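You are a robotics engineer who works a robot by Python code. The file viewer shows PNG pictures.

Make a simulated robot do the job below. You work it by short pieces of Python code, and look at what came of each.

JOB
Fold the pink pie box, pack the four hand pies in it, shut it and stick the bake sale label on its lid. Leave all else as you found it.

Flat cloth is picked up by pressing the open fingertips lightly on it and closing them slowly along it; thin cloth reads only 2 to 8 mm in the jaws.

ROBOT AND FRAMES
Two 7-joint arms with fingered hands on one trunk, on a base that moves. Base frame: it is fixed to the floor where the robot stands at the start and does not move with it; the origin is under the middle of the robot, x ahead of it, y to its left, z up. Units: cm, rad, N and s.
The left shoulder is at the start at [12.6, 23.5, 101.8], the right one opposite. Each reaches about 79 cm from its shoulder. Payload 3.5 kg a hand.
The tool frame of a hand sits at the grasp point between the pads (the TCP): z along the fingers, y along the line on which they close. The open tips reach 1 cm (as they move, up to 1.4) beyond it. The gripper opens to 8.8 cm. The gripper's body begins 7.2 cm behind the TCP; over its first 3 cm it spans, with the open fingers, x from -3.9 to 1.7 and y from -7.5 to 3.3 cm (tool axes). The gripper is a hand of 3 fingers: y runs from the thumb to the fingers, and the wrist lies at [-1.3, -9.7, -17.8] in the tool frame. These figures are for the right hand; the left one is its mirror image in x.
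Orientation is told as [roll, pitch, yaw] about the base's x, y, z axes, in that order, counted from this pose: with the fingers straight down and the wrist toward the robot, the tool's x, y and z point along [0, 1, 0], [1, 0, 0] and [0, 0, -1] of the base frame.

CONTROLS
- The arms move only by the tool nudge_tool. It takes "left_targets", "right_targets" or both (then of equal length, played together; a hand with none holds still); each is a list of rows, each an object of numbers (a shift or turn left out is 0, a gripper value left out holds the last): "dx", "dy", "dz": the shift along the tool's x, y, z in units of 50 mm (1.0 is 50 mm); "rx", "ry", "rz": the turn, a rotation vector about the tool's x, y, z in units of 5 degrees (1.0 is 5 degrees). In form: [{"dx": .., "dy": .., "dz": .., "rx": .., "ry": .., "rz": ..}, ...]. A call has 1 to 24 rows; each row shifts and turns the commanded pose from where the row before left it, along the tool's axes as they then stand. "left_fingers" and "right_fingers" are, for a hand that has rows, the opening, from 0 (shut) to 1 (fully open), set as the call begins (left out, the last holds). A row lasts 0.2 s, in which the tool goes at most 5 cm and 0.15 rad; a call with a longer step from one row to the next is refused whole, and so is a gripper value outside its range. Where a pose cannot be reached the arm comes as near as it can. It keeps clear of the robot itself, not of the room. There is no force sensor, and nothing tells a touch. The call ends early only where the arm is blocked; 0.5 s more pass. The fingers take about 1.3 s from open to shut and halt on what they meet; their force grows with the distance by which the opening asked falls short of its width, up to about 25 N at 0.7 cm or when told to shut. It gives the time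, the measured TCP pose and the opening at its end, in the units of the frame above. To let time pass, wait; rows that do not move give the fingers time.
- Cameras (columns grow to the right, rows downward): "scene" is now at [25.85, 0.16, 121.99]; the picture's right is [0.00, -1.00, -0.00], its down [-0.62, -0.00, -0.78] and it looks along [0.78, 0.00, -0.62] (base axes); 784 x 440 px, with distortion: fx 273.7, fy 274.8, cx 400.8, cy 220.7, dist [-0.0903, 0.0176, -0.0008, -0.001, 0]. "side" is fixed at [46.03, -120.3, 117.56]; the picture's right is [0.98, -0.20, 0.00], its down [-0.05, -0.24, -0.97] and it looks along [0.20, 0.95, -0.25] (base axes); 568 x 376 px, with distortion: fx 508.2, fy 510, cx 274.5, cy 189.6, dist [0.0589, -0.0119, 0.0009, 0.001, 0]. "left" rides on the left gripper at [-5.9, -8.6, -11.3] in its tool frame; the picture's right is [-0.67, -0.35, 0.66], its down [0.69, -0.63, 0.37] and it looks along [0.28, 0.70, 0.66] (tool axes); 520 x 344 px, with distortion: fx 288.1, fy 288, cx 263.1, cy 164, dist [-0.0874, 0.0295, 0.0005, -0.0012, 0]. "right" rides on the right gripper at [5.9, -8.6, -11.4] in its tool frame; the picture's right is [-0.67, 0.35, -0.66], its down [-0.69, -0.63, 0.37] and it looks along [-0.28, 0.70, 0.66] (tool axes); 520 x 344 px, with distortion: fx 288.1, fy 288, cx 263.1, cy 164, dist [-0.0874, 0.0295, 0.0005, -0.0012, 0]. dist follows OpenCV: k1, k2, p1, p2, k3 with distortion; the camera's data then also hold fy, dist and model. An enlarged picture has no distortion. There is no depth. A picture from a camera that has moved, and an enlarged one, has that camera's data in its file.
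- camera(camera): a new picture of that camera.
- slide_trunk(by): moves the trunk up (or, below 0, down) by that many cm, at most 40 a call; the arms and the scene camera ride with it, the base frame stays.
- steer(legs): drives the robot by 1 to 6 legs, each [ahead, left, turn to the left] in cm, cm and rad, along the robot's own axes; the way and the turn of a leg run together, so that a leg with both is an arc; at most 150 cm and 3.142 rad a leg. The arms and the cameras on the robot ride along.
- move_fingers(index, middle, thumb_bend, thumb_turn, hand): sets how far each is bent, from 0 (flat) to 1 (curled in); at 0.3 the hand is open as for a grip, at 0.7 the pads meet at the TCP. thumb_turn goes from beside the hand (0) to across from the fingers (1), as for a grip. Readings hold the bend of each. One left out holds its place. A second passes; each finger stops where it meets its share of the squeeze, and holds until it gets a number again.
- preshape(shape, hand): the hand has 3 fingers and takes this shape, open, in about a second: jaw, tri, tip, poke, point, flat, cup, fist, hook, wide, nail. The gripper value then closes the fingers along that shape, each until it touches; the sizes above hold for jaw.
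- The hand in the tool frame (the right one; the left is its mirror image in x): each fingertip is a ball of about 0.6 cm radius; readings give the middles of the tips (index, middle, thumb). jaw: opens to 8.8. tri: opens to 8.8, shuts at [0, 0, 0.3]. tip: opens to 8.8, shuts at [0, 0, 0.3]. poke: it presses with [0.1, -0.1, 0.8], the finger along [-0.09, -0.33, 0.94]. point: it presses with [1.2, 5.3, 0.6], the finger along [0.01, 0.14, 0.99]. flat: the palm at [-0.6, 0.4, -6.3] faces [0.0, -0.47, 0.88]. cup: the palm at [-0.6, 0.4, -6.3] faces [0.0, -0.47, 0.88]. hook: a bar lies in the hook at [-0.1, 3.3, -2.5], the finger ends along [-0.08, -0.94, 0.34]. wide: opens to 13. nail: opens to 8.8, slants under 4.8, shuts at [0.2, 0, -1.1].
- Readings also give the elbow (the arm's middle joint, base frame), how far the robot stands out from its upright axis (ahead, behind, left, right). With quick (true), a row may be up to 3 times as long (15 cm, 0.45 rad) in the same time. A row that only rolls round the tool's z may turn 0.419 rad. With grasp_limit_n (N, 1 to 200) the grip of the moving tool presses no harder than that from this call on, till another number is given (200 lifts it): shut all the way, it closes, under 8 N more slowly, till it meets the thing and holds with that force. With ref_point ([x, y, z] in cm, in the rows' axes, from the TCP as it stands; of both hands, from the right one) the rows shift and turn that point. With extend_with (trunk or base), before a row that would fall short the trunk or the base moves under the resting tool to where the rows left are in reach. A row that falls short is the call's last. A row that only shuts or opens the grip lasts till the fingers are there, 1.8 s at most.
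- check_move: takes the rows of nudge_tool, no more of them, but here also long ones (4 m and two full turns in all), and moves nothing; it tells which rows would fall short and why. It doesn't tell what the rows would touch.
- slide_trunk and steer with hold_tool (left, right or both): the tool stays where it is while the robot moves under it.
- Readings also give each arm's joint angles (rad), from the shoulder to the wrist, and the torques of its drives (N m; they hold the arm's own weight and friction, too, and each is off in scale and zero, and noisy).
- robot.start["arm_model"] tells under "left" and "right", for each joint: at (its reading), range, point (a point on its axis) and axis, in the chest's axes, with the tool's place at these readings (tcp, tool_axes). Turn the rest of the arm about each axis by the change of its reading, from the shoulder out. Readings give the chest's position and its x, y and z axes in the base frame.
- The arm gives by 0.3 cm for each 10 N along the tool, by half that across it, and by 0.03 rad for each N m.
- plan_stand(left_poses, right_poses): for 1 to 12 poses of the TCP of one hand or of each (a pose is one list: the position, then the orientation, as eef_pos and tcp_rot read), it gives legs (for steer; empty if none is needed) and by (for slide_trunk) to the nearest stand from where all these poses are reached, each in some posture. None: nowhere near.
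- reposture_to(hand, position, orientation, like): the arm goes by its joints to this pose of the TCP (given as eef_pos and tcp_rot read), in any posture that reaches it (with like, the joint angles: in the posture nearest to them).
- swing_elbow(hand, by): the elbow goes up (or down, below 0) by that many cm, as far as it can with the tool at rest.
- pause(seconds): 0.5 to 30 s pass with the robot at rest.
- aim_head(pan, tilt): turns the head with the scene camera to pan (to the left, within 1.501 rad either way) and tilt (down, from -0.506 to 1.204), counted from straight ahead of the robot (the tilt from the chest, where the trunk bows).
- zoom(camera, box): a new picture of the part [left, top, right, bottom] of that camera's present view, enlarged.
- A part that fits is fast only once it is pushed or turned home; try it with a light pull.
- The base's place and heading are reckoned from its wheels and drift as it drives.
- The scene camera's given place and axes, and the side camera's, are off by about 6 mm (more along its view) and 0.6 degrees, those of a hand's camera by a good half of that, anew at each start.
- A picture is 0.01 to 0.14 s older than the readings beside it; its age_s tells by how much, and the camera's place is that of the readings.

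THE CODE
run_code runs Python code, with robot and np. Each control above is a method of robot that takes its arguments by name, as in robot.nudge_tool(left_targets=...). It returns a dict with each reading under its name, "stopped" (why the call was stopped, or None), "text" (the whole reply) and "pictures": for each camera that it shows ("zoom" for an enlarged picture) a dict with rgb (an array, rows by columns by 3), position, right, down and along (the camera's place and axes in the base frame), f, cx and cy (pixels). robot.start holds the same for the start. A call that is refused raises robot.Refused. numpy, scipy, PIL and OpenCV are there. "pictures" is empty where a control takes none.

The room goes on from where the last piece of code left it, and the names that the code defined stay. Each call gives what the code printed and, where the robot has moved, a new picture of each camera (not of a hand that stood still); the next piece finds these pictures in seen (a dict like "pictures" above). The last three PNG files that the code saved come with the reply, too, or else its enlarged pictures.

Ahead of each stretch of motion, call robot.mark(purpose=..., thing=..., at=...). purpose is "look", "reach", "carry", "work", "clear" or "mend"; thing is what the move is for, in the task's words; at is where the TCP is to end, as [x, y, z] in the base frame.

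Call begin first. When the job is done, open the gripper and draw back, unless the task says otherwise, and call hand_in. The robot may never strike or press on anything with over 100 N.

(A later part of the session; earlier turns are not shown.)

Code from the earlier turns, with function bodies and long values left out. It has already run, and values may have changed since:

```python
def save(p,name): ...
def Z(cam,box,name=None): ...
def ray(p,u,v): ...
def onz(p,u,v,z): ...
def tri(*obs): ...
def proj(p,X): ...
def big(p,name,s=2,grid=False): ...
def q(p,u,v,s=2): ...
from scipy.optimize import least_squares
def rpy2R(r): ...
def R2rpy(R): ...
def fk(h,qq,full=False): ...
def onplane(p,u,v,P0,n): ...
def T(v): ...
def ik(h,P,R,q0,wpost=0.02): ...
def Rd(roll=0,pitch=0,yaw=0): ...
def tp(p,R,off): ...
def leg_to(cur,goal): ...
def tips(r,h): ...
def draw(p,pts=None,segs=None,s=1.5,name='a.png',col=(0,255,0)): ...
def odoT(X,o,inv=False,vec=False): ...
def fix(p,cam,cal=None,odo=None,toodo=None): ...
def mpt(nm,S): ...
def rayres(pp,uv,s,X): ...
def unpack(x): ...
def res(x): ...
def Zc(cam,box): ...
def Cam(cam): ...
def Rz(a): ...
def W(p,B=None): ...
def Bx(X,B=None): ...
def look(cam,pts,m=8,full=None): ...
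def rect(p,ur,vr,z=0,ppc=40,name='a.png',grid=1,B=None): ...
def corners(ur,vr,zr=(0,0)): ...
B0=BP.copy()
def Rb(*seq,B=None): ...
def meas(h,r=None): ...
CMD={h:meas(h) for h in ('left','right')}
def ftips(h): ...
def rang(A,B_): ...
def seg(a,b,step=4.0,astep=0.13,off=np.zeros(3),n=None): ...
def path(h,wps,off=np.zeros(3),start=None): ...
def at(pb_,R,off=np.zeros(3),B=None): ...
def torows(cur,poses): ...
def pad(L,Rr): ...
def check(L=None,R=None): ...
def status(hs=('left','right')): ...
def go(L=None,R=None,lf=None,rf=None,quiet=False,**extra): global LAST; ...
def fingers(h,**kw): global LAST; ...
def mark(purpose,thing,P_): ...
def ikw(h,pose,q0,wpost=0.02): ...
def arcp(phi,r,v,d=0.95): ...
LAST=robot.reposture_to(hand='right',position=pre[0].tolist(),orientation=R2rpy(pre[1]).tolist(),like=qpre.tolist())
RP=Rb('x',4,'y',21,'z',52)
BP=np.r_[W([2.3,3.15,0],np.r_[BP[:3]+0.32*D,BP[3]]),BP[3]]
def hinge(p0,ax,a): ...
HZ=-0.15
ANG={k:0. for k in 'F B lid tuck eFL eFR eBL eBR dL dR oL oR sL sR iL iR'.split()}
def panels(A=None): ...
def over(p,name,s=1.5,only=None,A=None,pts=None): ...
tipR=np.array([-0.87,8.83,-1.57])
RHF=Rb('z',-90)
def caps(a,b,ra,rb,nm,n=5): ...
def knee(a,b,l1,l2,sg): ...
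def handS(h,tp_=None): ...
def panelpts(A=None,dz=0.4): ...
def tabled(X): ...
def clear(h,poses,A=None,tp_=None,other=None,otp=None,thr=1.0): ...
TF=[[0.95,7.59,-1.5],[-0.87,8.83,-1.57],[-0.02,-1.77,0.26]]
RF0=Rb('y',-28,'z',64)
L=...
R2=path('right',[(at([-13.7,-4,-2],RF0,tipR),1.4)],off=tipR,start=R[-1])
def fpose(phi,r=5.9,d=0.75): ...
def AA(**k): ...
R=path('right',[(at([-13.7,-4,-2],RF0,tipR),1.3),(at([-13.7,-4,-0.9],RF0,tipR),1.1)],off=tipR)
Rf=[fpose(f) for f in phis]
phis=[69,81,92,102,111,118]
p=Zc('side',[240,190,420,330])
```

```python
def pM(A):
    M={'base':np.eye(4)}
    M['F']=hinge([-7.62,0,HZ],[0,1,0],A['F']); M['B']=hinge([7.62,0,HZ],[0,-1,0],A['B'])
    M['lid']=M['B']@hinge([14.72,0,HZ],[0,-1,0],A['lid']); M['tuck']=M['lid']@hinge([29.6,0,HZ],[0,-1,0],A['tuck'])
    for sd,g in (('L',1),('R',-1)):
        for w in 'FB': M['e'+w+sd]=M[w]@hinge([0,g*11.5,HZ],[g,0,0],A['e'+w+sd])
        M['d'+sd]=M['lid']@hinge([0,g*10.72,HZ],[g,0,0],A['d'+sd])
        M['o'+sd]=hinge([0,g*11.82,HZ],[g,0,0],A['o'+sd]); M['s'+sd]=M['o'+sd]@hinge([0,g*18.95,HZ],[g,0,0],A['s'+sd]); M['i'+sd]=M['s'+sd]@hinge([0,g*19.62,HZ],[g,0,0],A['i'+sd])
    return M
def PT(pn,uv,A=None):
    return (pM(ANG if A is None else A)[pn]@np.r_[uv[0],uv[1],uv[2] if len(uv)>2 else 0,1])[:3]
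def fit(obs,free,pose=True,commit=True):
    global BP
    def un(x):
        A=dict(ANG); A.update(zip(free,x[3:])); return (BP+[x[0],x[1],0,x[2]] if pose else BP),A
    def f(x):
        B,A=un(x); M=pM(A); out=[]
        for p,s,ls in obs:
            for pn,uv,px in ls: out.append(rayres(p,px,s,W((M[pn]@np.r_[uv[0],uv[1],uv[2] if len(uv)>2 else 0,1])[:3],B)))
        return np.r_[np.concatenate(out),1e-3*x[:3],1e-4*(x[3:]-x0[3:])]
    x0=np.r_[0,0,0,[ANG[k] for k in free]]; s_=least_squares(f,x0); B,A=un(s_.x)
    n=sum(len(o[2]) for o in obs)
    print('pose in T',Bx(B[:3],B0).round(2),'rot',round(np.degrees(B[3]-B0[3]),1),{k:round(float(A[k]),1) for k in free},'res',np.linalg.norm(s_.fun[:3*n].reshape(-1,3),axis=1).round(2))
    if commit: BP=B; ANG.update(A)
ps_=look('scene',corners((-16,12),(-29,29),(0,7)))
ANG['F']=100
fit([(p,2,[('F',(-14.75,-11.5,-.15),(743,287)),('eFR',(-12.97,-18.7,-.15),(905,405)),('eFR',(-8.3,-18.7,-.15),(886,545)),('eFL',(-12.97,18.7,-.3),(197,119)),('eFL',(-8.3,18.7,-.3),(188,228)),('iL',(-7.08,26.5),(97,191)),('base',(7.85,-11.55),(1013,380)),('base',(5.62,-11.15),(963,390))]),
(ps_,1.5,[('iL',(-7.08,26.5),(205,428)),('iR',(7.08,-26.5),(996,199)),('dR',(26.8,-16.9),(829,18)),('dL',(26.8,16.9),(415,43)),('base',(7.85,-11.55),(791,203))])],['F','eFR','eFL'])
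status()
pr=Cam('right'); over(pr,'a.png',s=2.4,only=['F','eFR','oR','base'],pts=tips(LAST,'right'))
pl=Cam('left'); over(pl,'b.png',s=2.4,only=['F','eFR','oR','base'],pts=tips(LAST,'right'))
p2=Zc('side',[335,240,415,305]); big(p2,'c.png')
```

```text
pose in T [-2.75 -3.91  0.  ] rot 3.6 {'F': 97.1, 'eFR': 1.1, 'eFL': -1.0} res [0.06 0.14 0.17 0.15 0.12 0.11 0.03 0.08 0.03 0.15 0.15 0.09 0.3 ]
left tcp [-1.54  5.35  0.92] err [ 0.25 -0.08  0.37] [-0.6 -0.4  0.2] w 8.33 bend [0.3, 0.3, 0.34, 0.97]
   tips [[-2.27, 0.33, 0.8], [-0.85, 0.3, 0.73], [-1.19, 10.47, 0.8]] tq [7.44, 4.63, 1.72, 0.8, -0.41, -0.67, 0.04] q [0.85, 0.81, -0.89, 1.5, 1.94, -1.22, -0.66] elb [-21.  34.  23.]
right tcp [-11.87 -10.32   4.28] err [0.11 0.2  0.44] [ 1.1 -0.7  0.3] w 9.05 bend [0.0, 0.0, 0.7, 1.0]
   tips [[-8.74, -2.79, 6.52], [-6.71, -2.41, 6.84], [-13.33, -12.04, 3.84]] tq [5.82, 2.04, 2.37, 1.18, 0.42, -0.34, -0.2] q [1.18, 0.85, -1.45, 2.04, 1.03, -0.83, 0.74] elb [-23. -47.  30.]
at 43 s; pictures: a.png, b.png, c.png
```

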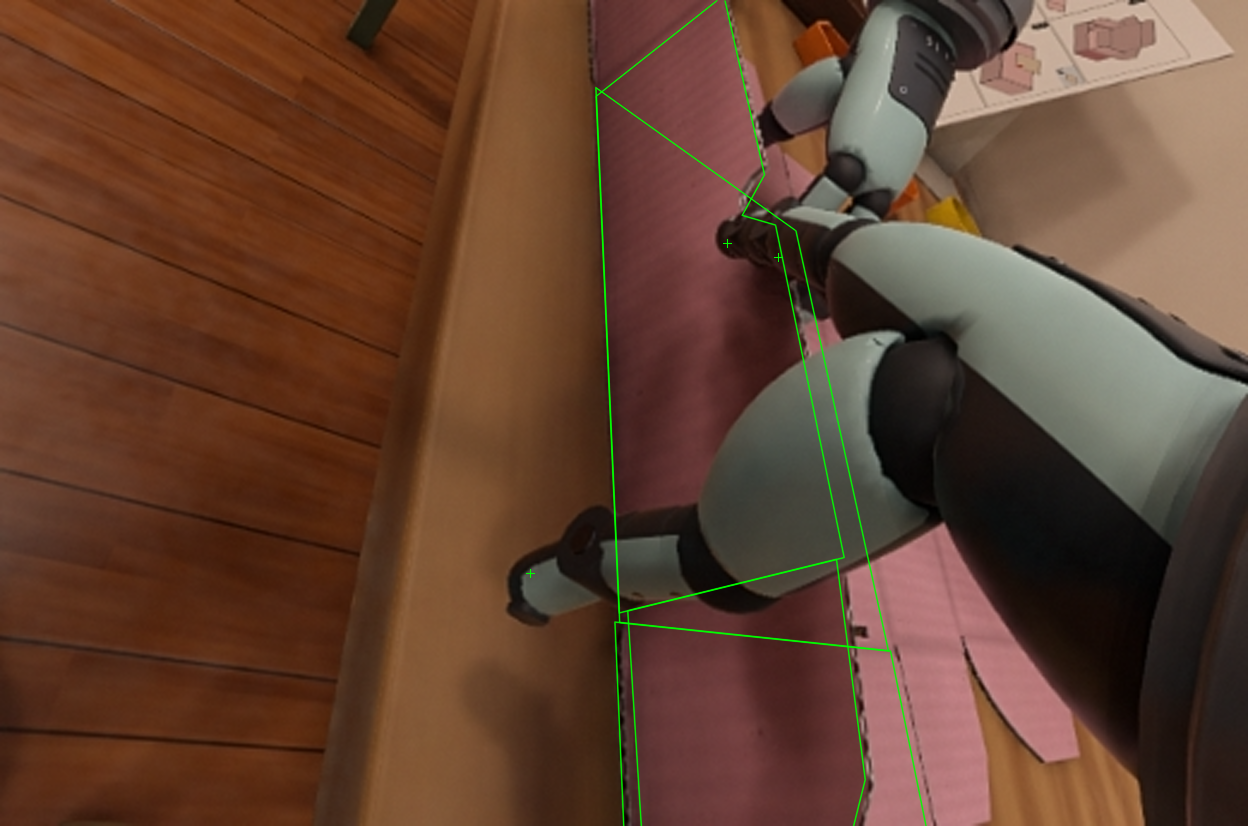

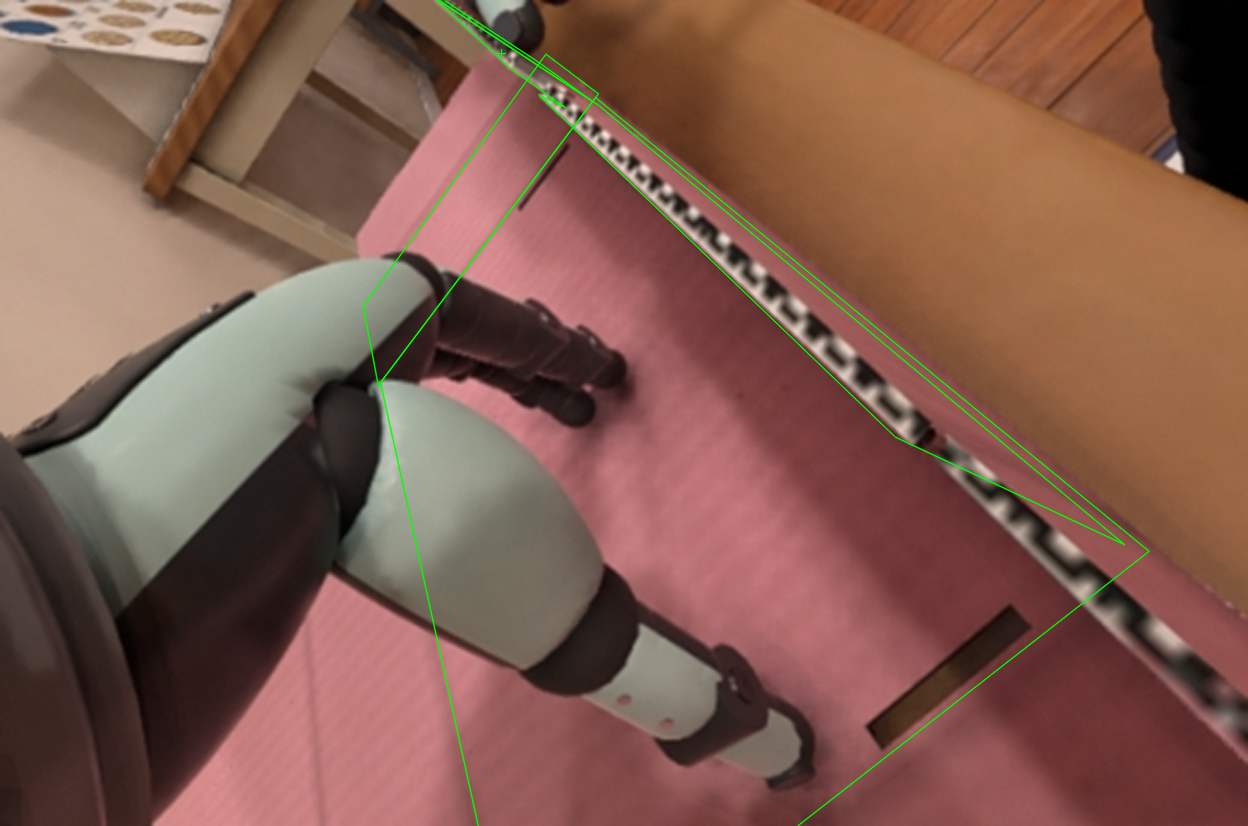

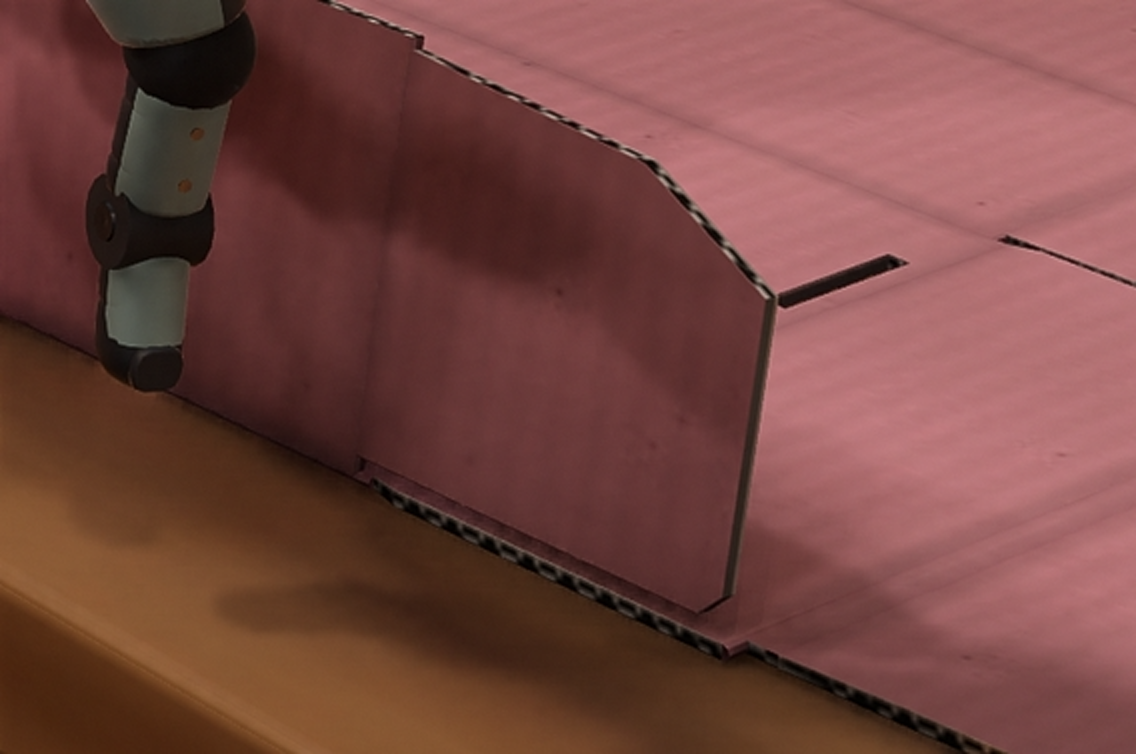

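```python
R=path('right',[(at([-10.5,-3.5,7.5],Rb('z',58),tipR),2.2),(at([-11,-4,12],Rb('z',42),tipR),3)],off=tipR)
mark('clear','pink pie box front wall',R[-1][0])
go(R=R)
p=Zc('side',[240,190,420,330]); over(p,'b.png',s=2,A=AA(F=80),only=['F','eFR','eFL','base','oR','iR'])
ps_=look('scene',corners((-16,12),(-29,29),(0,7))); over(ps_,'a.png',A=AA(F=80))
```

```text
t 44.3
left tcp [-1.5   5.39  0.92] err [ 0.29 -0.05  0.37] [-0.7 -0.4  0.3] w 8.34 bend [0.3, 0.3, 0.34, 0.97]
   tips [[-2.22, 0.37, 0.81], [-0.94, 0.35, 0.6], [-1.16, 10.5, 0.79]] tq [7.18, 5.54, 1.69, 0.84, -0.49, -0.88, 0.03] q [0.85, 0.81, -0.89, 1.5, 1.94, -1.22, -0.66] elb [-21.  34.  23.]
right tcp [-18.2   -9.24  10.44] err [-0.06  0.02  0.01] [ 0.  -0.4  0.1] w 10.09 bend [0.0, 0.0, 0.19, 1.0]
   tips [[-12.81, -3.07, 12.54], [-11.03, -3.99, 12.12], [-20.46, -11.53, 10.06]] tq [6.49, 2.92, 4.54, 2.52, -0.25, -0.02, 0.01] q [1.17, 0.81, -1.35, 2.41, 1.0, -1.48, 1.52] elb [-23. -45.  29.]
at 44 s; pictures: scene, right, side, b.png, a.png
```

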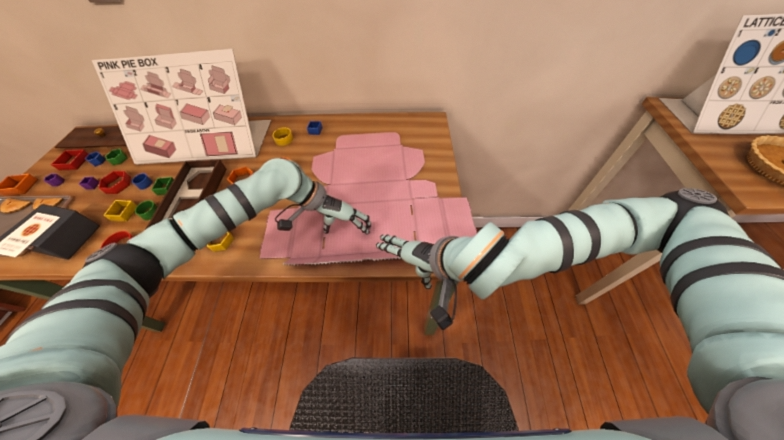

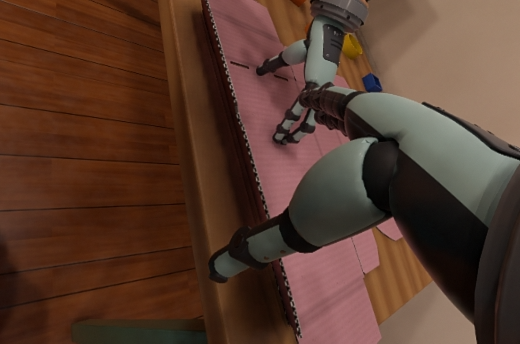

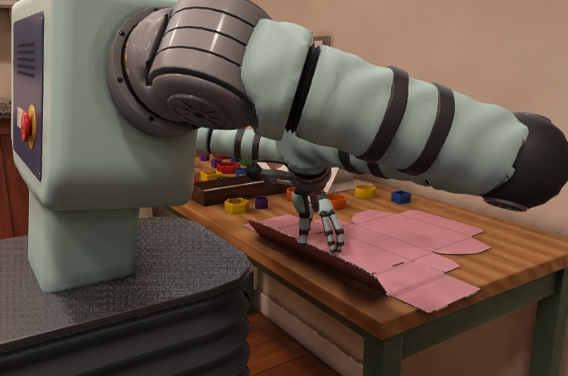

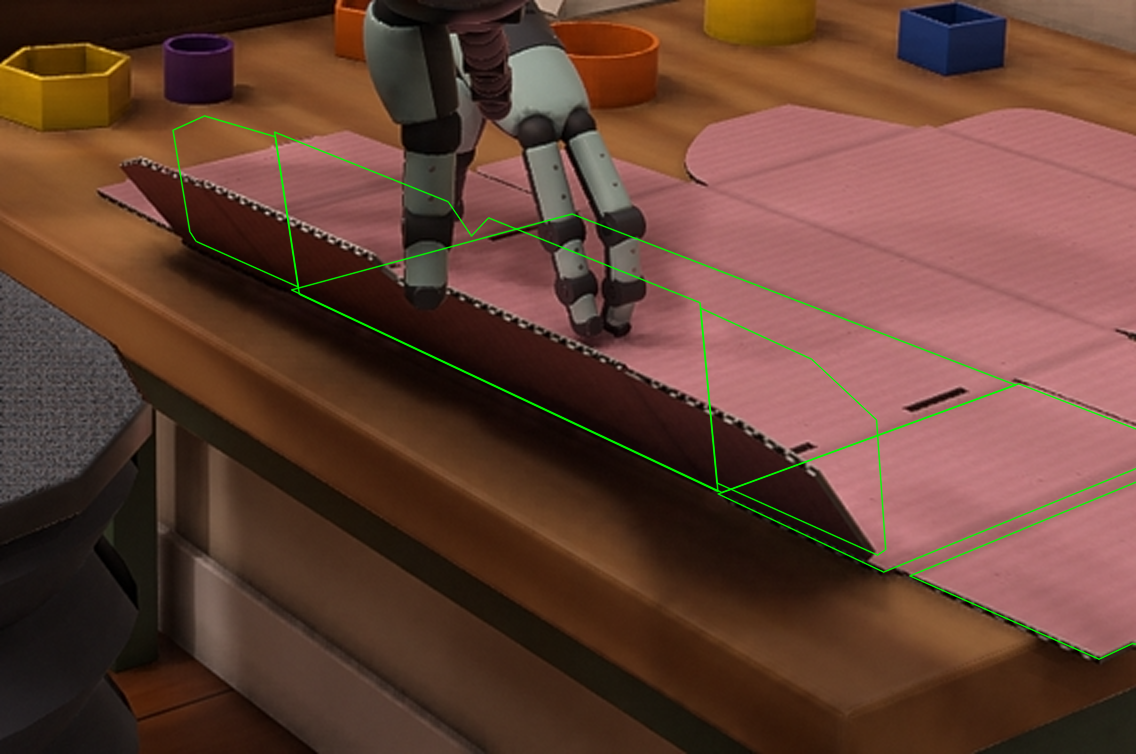

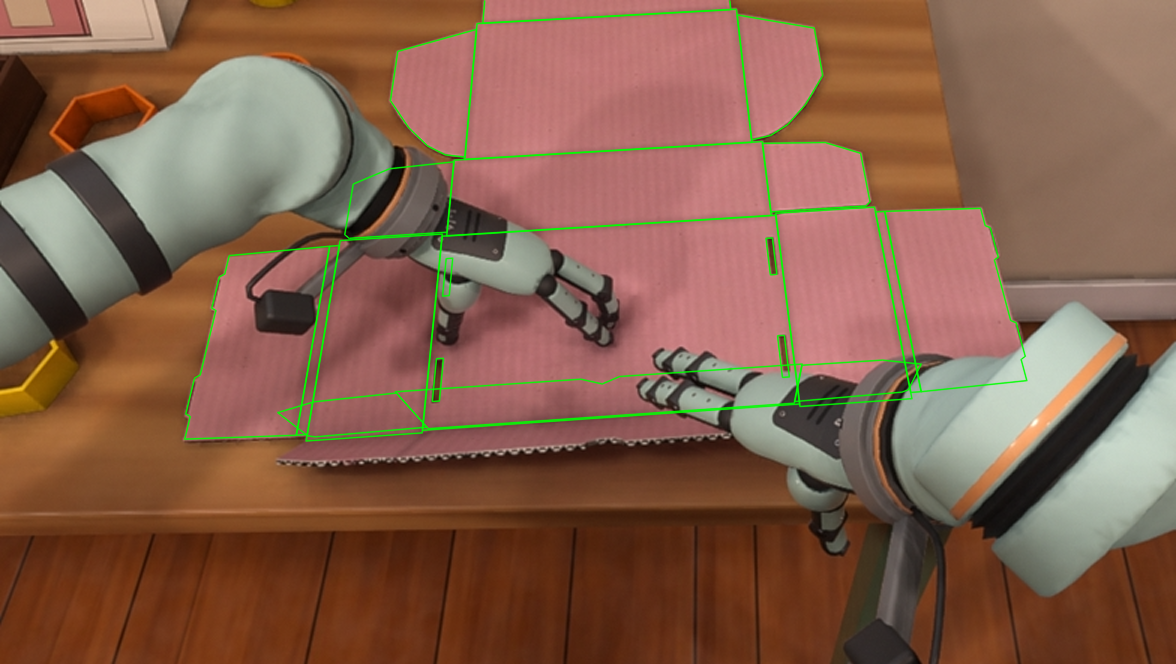

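```python
ANG['F']=45
fit([(p,2,[('F',(-14.75,-11.5,-.15),(628,367)),('eFR',(-12.97,-18.7,-.15),(814,470)),('eFR',(-8.3,-18.7,-.15),(877,549)),('eFL',(-12.97,18.7,-.3),(122,166))])],['F'],pose=False)
ANG['eFR']=ANG['eFL']=0
TJ=np.array([[0.51,4.9,0.29],[-0.87,4.99,0.24],[0,-4.97,0.14]]); th=TJ[2]
RHF=Rb('z',-90); RN=Rb('z',0)
L=path('left',[(at([-1.2,5.5,1.7],RHF),1.5),(at([3,6.3,1.7],RHF),2.2),(at([3,6.3,0.9],RHF),0.8),(at([3,6.3,0.3],RHF),0.3)])
R=path('right',[(at([-15.5,-4,8],RN,th),4),(at([-14.4,-3.5,3.4],RN,th),2.5)],off=th)
push=[(-12.6,4.1),(-10.8,4.9),(-8.8,5.5),(-7.4,5.5),(-6.2,5.0),(-5.2,4.3),(-4.5,3.5)]
R2=[at([u,-3.5,h],RN,th) for u,h in push]
clear('right',R,other=L,tp_=TJ); print('push'); clear('right',R2,A=[AA(F=f) for f in (58,75,92,105,116,128,140)],other=L[-1:],tp_=TJ,thr=0.6)
check(L,R+R2)
mark('reach','pink pie box front wall',R[-1][0])
go(L,R,rf=1.0)
```

```text
pose in T [-2.75 -3.91  0.  ] rot 3.6 {'F': 52.6} res [0.09 0.16 0.22 0.12]
push
  right 0 {'thumb/F': 0.09}
  right 1 {'thumb/F': 0.24}
  right 2 {'thumb/F': 0.42}
  right 4 {'thumb/F': 0.43}
  right 5 {'thumb/F': 0.3}
  right 6 {'thumb/F': 0.26}
check n=15: every row is in reach
left fingertips at the last pose, as now bent (base frame): [[81.6, -24.8, 78.3], [82.9, -24.2, 78.1], [77.8, -15.5, 78.5]]
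right fingertips at the last pose, as now bent (base frame): [[88.5, -25.6, 84.0], [90.0, -26.9, 83.5], [78.8, -31.5, 81.5]]
t 46.4
left tcp [3.32 6.35 0.85] err [0.32 0.05 0.55] [-1.  -0.4 -0.1] w 8.17 bend [0.3, 0.3, 0.35, 0.97]
   tips [[2.88, 1.3, 0.77], [4.17, 1.25, 0.64], [3.38, 11.47, 0.69]] tq [7.53, 4.78, 0.68, 0.14, -0.99, -0.77, 0.1] q [0.92, 0.74, -0.86, 1.26, 2.01, -1.26, -0.75] elb [-19.  32.  24.]
right tcp [-9.56 -3.3   3.55] err [-0.13  0.2   0.01] [ 0.  -0.2  0.2] w 8.29 bend [0.3, 0.3, 0.34, 0.97]
   tips [[-4.5, -2.75, 3.35], [-4.64, -4.16, 3.19], [-14.54, -3.29, 3.44]] tq [8.42, 0.84, 5.08, 2.44, -0.26, -0.24, 0.02] q [1.17, 0.36, -1.4, 1.86, 1.02, -1.92, 2.27] elb [-20. -33.  24.]
at 47 s; pictures: scene, right, left, side
```

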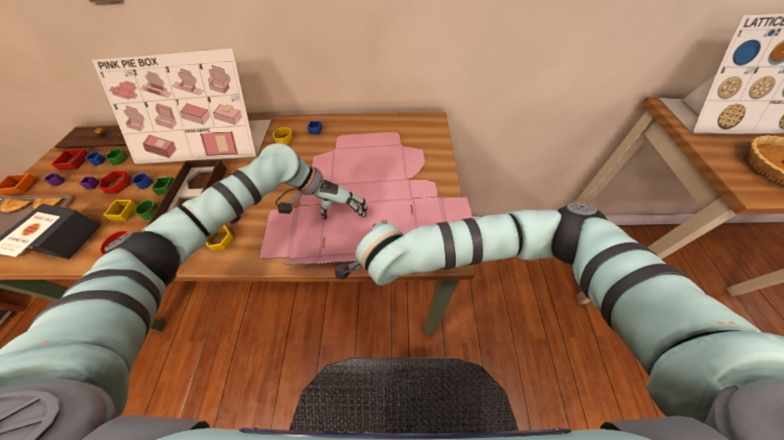

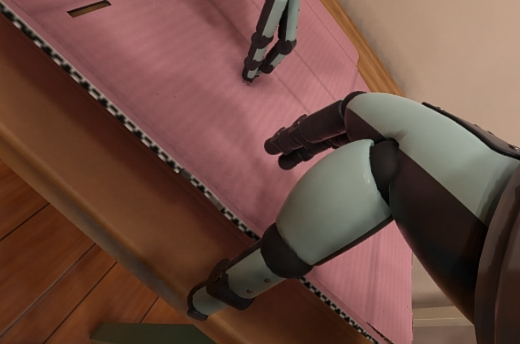

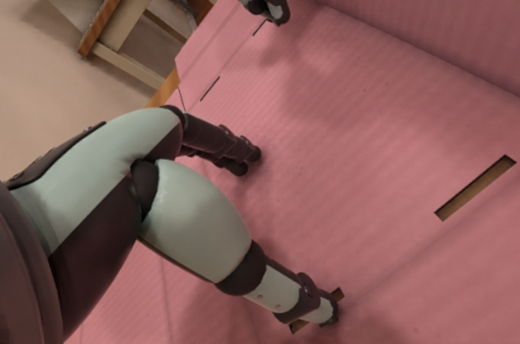

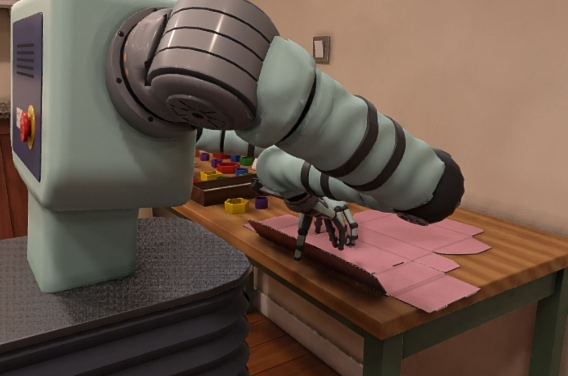

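```python
push=[(-12.6,4.1),(-10.8,4.9),(-8.8,5.5),(-7.4,5.5),(-6.2,5.0),(-5.2,4.3),(-4.4,3.5)]
R2=[at([u,-3.5,h],RN,th) for u,h in push]
mark('work','pink pie box front wall',R2[-1][0])
go(R=R2)
p=Zc('side',[240,190,420,330]); over(p,'b.png',s=2,A=AA(F=138),only=['F','eFR','eFL','base','oR','iR'])
```

```text
t 49.1
left tcp [3.25 6.2  0.86] err [ 0.25 -0.1   0.56] [-1.2 -0.5 -0.1] w 8.04 bend [0.3, 0.3, 0.37, 0.98]
   tips [[2.81, 1.15, 0.79], [4.15, 1.16, 0.65], [3.27, 11.23, 0.62]] tq [7.31, 5.1, 0.62, -0.68, -1.25, -0.7, 0.11] q [0.92, 0.74, -0.86, 1.26, 2.01, -1.26, -0.76] elb [-19.  32.  24.]
right tcp [ 0.53 -3.26  3.78] err [-0.04  0.24  0.14] [ 0.2 -0.1  0.2] w 8.25 bend [0.3, 0.3, 0.35, 0.97]
   tips [[5.59, -2.7, 3.57], [5.46, -4.11, 3.41], [-4.64, -3.24, 3.58]] tq [8.48, 2.81, 4.26, 0.89, -0.61, -0.26, 0.05] q [1.26, 0.32, -1.34, 1.48, 0.98, -1.57, 1.91] elb [-19. -32.  26.]
at 50 s; pictures: scene, right, side, b.png
```

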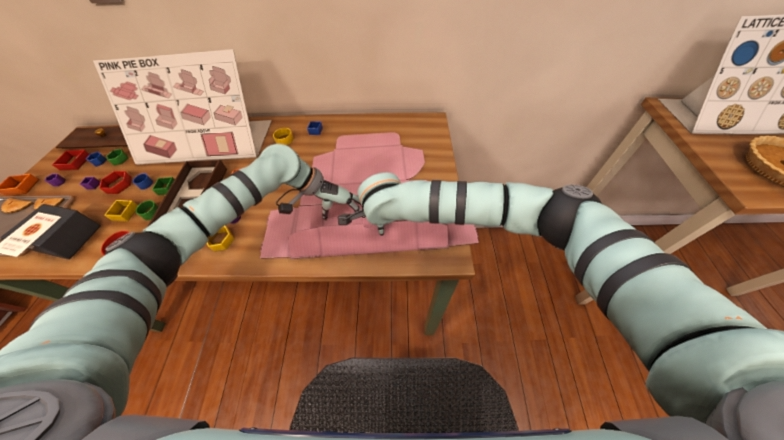

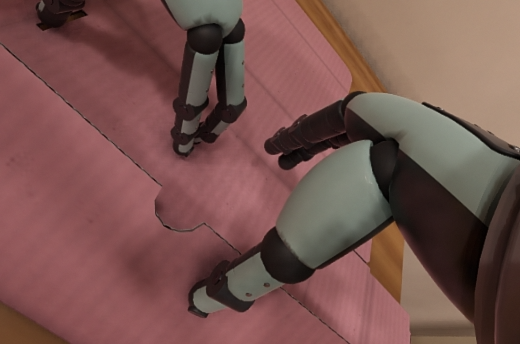

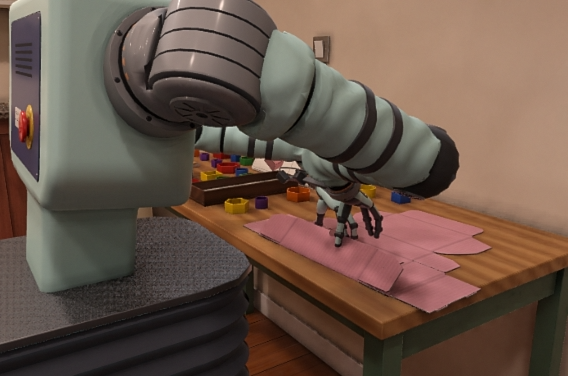

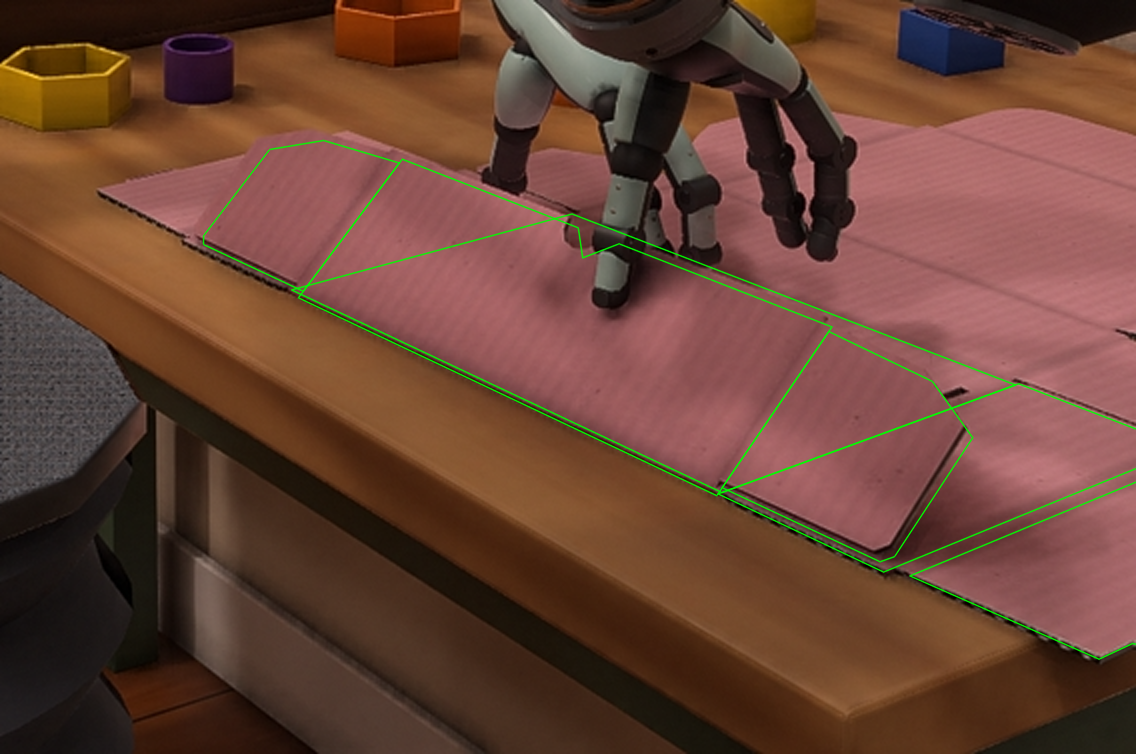

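```python
HZ=0.0; ANG['F']=137
fit([(p,2,[('F',(-14.75,-11.5,-.3),(826,318)),('eFR',(-12.97,-18.7,-.3),(964,427)),('eFR',(-8.3,-18.7,-.3),(890,543)),('eFR',(-7.95,-18.35,-.3),(875,549)),('eFL',(-12.97,18.7,-.3),(262,139)),('eFL',(-8.3,18.7,-.3),(196,229))])],['F'],pose=False)
R=[at([u,-3.5,h],RN,th) for u,h in [(-6,4.8),(-8.3,5.4),(-10.7,5.0),(-12.7,4.5)]]
mark('reach','pink pie box front wall',R[-1][0])
go(R=R)
p=Zc('side',[240,190,420,330]); over(p,'b.png',s=2,A=AA(F=90),only=['F','eFR','eFL','base','oR','iR'])
```

```text
pose in T [-2.75 -3.91  0.  ] rot 3.6 {'F': 138.0} res [0.1  0.11 0.07 0.04 0.07 0.15]
t 52.0
left tcp [3.29 6.19 0.89] err [ 0.29 -0.11  0.59] [-1.3 -0.5  0. ] w 8.21 bend [0.3, 0.3, 0.35, 0.97]
   tips [[2.86, 1.14, 0.83], [4.2, 1.16, 0.69], [3.3, 11.22, 0.64]] tq [7.23, 4.6, 0.17, -0.4, -1.23, -0.83, 0.05] q [0.92, 0.74, -0.86, 1.26, 2.01, -1.26, -0.75] elb [-20.  32.  23.]
right tcp [-7.77 -3.27  4.55] err [-0.04  0.23 -0.09] [ 0.1 -0.5  0.1] w 8.6 bend [0.3, 0.3, 0.22, 0.97]
   tips [[-2.7, -2.72, 4.38], [-2.84, -4.13, 4.21], [-12.81, -3.22, 4.35]] tq [7.86, 1.28, 5.1, 2.21, -0.24, -0.23, 0.04] q [1.2, 0.37, -1.37, 1.82, 1.03, -1.88, 2.22] elb [-20. -33.  25.]
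at 52 s; pictures: scene, right, side, b.png
```

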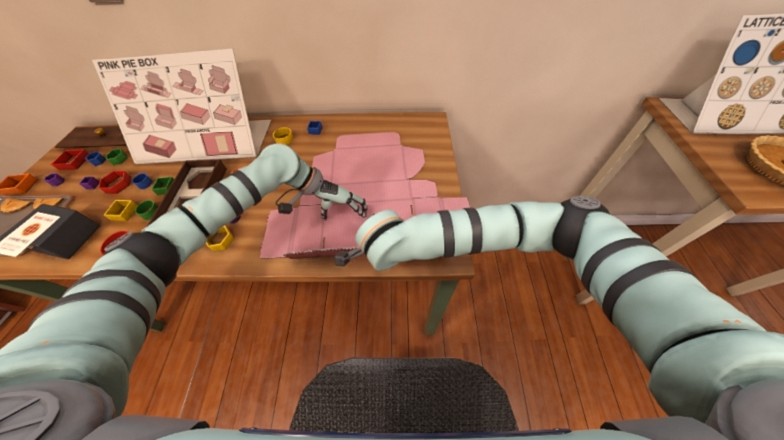

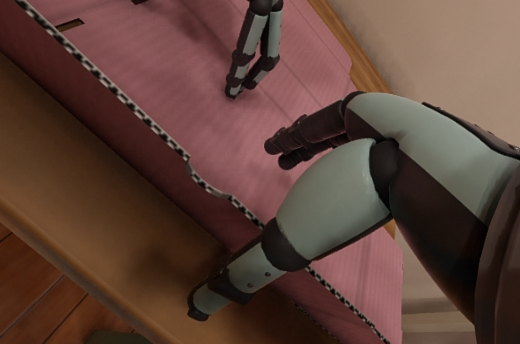

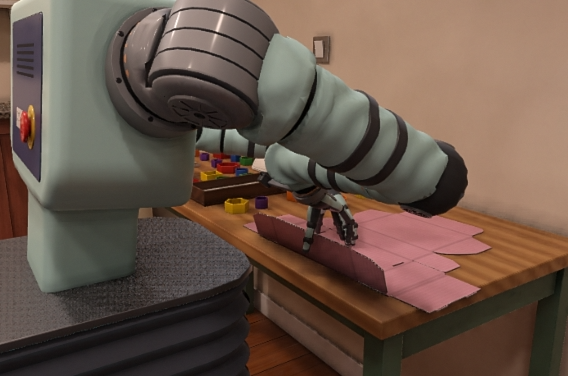

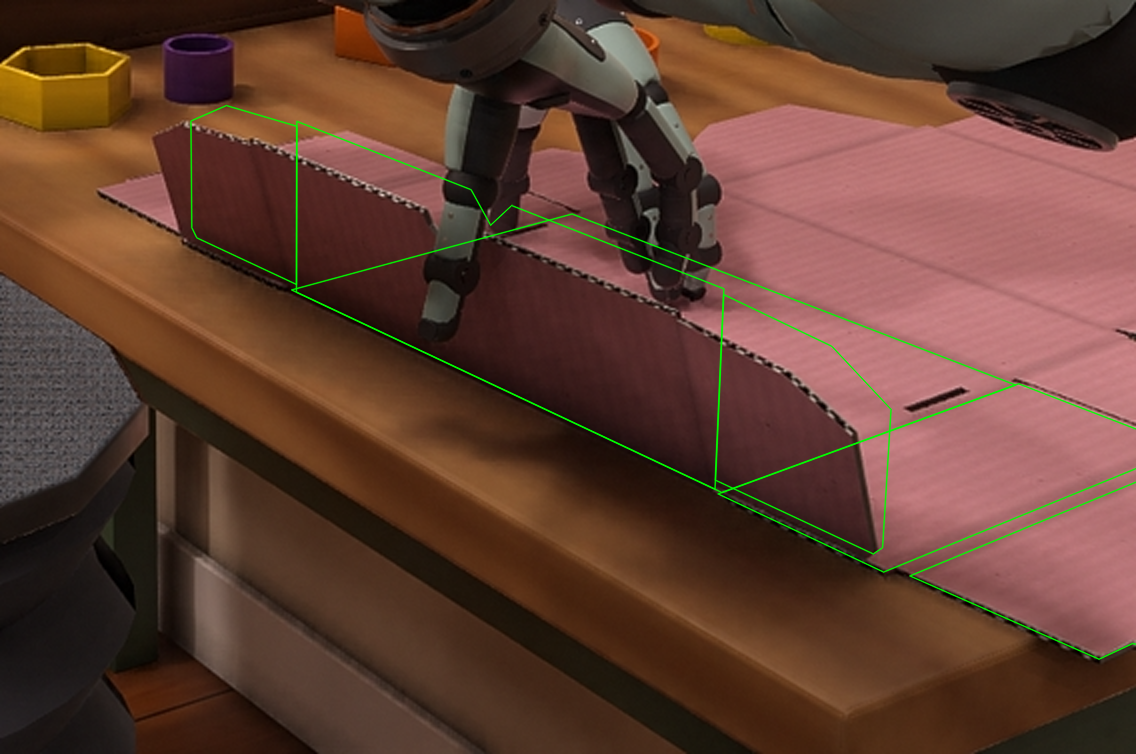

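```python
ANG['F']=75
fit([(p,2,[('F',(-14.75,-11.5,-.15),(679,311)),('eFR',(-12.97,-18.7,-.15),(854,432)),('eFR',(-8.3,-18.7,-.15),(877,545)),('eFL',(-12.97,18.7,-.3),(152,137)),('F',(-14.75,1.1,-.15),(428,210))])],['F'],pose=False)
```

```text
pose in T [-2.75 -3.91  0.  ] rot 3.6 {'F': 73.8} res [0.08 0.08 0.23 0.15 0.09]
at 52 s; pictures: none, as the robot has not moved
```

```python
def fth(phi,r,d=1.0):
    f=np.radians(phi); return at([-7.62-r*np.cos(f)-d*np.sin(f),-3.7,r*np.sin(f)-d*np.cos(f)-0.1],RN,th)
R=[at([-10.5,-3.6,5.2],RN,th),fth(92,5.5),fth(110,5.4),fth(128,5.3),fth(143,5.2),fth(156,5.2),fth(165,5.2)]
clear('right',R[1:],A=[AA(F=f) for f in (92,110,128,143,156,165)],tp_=TJ,thr=0.5)
mark('work','pink pie box front wall',R[-1][0])
go(R=R)
p=Zc('side',[240,190,420,330]); over(p,'b.png',s=2,A=AA(F=165),only=['F','eFR','eFL','base','oR','iR'])
```

```text
right 0 {'thumb/F': -0.12}
  right 1 {'thumb/F': 0.29}
  right 2 {'thumb/F': 0.24}
  right 3 {'thumb/F': 0.24}
  right 4 {'thumb/F': 0.23}
  right 5 {'thumb/F': 0.2}
t 53.9
left tcp [3.2  6.25 0.85] err [ 0.2  -0.05  0.55] [-0.9 -0.4 -0.2] w 8.61 bend [0.3, 0.3, 0.32, 0.97]
   tips [[2.76, 1.19, 0.76], [4.17, 1.22, 0.59], [3.24, 11.32, 0.66]] tq [7.51, 4.63, 0.6, -0.42, -1.1, -0.94, 0.03] q [0.92, 0.73, -0.86, 1.25, 2.01, -1.26, -0.76] elb [-20.  31.  23.]
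right tcp [ 1.7  -3.44  3.07] err [-0.41  0.26  0.72] [0.3 1.  0.2] w 8.81 bend [0.3, 0.3, 0.19, 0.97]
   tips [[6.75, -2.88, 2.76], [6.62, -4.29, 2.6], [-4.15, -3.59, 3.38]] tq [5.81, 2.91, 1.77, -1.35, -0.51, -0.39, -0.12] q [1.26, 0.3, -1.33, 1.4, 0.99, -1.5, 1.84] elb [-19. -31.  27.]
at 54 s; pictures: scene, right, left, side, b.png
```

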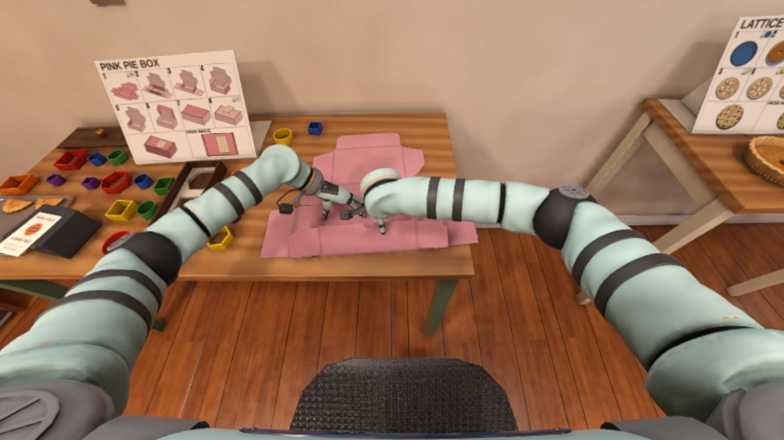

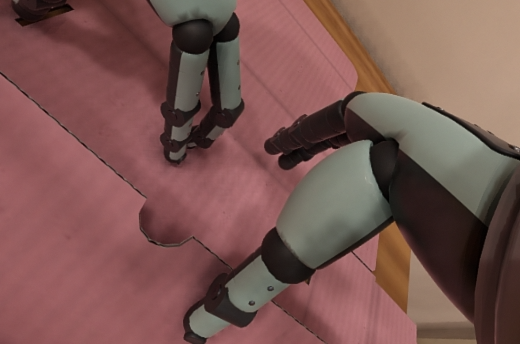

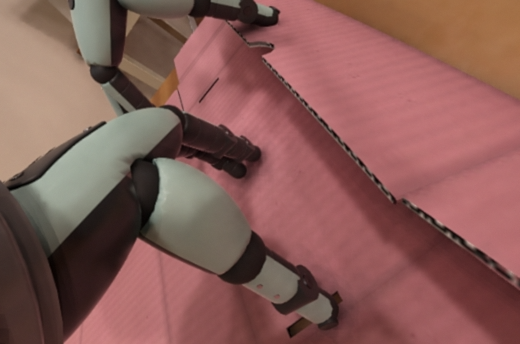

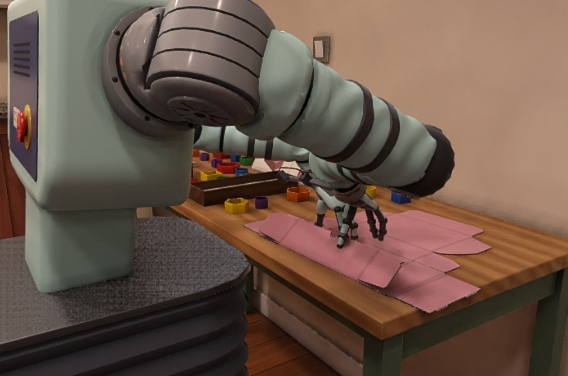

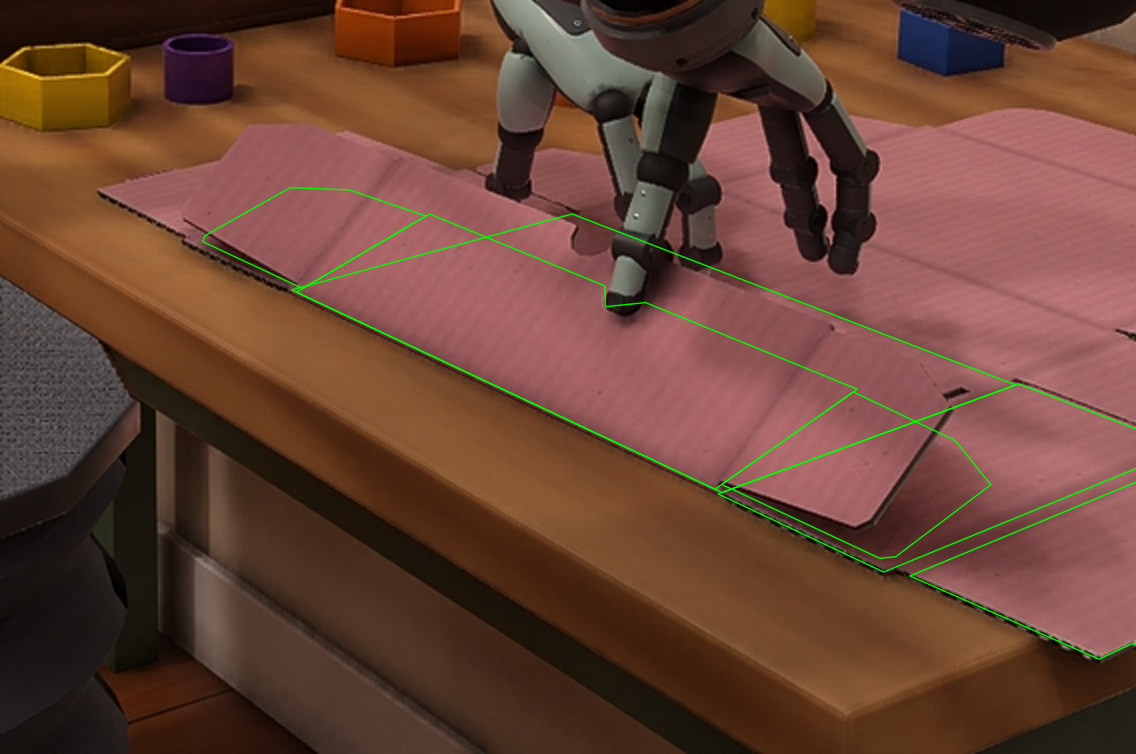

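```python
ANG['F']=142
fit([(p,2,[('F',(-14.75,-11.5,-.3),(831,325)),('eFR',(-12.97,-18.7,-.3),(950,407)),('eFR',(-8.3,-18.7,-.3),(873,520)),('eFR',(-7.95,-18.35,-.3),(857,526)),('eFL',(-12.97,18.7,-.3),(249,125)),('eFL',(-8.3,18.7,-.3),(185,212))])],['F','eFR','eFL'],pose=False)
LAST=robot.pause(seconds=3)
R=[at([u,-3.5,h],RN,th) for u,h in [(-4.6,3.8),(-6.2,4.9),(-8.3,5.4),(-10.9,5.0),(-13.2,4.5)]]
mark('reach','pink pie box front wall',R[-1][0])
go(R=R)
p=Zc('side',[240,190,420,330]); over(p,'b.png',s=2,A=AA(F=76,eFR=0,eFL=0),only=['F','eFR','eFL','base','oR','iR'])
```

```text
pose in T [-2.75 -3.91  0.  ] rot 3.6 {'F': 140.6, 'eFR': -10.0, 'eFL': -10.0} res [0.17 0.07 0.1  0.06 0.21 0.13]
t 58.5
left tcp [3.36 6.16 0.89] err [ 0.36 -0.14  0.59] [-1.  -0.5  0. ] w 8.76 bend [0.3, 0.3, 0.3, 0.97]
   tips [[2.94, 1.11, 0.81], [4.27, 1.23, 0.71], [3.37, 11.31, 0.69]] tq [6.91, 4.72, 0.26, 0.01, -1.03, -1.07, 0.02] q [0.92, 0.74, -0.86, 1.26, 2.0, -1.25, -0.75] elb [-19.  32.  24.]
right tcp [-8.28 -3.47  4.75] err [-0.05  0.03  0.11] [ 0.3 -0.4  0.3] w 8.35 bend [0.3, 0.3, 0.33, 0.97]
   tips [[-3.22, -2.9, 4.57], [-3.35, -4.31, 4.4], [-13.14, -3.38, 4.55]] tq [8.21, 0.34, 5.06, 1.84, -0.22, -0.14, -0.07] q [1.18, 0.37, -1.37, 1.85, 1.04, -1.91, 2.23] elb [-20. -34.  25.]
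at 58 s; pictures: scene, right, side, b.png
```

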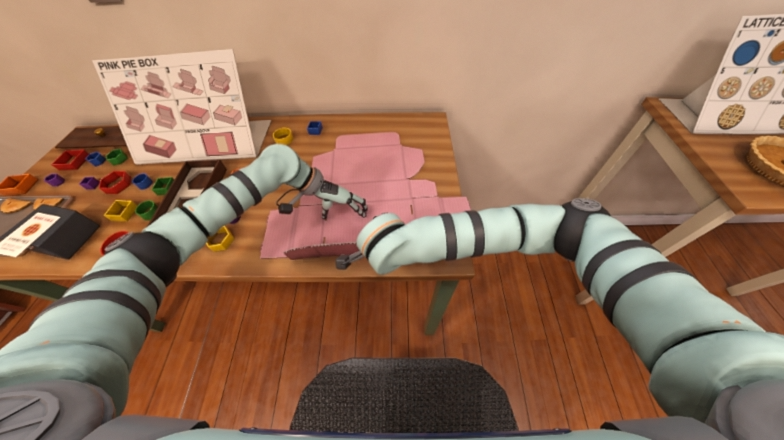

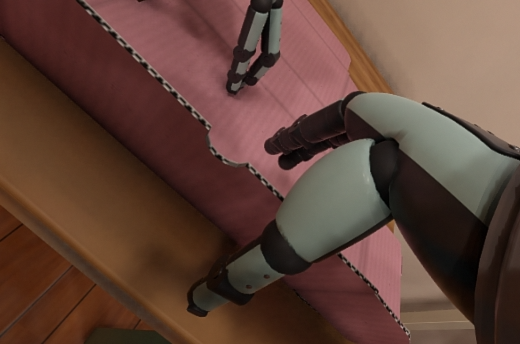

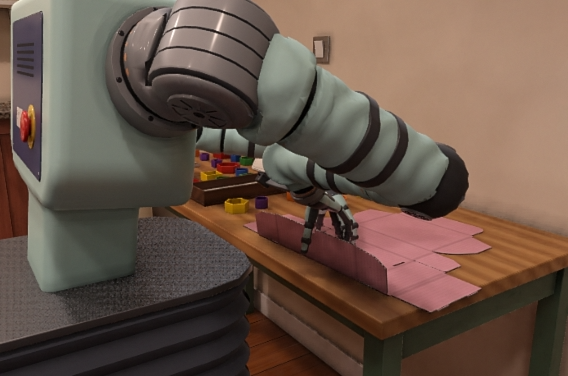

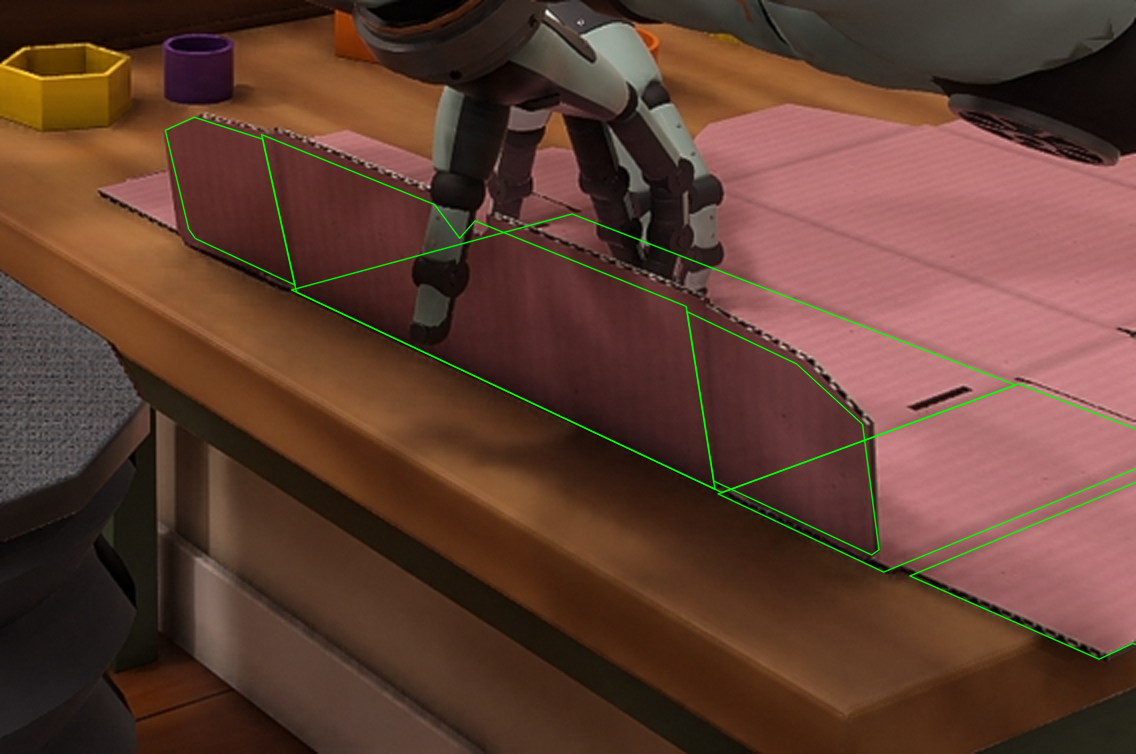

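```python
ANG.update(F=83,eFR=-2,eFL=-2)
fit([(p,2,[('F',(-14.75,-11.5,-.15),(706,294)),('eFR',(-12.97,-18.7,-.15),(871,424)),('eFR',(-8.3,-18.7,-.15),(880,548)),('eFL',(-12.97,18.7,-.3),(166,127)),('F',(-14.75,-1.1,-.15),(492,212)),('iL',(-7.08,26.5),(99,190)),('iR',(-7.08,-26.5),(1103,652)),('base',(7.85,-11.55),(1016,379)),('base',(5.62,-11.15),(968,389)),('base',(2.47,-11.15),(912,408))])],['F','eFR','eFL'])
print(LAST['time'])
```

```text
pose in T [-2.5  -3.79  0.  ] rot 4.0 {'F': 81.9, 'eFR': -2.4, 'eFL': -2.1} res [0.07 0.18 0.1  0.07 0.01 0.07 0.1  0.07 0.03 0.06]
58.5
at 58 s; pictures: none, as the robot has not moved
```

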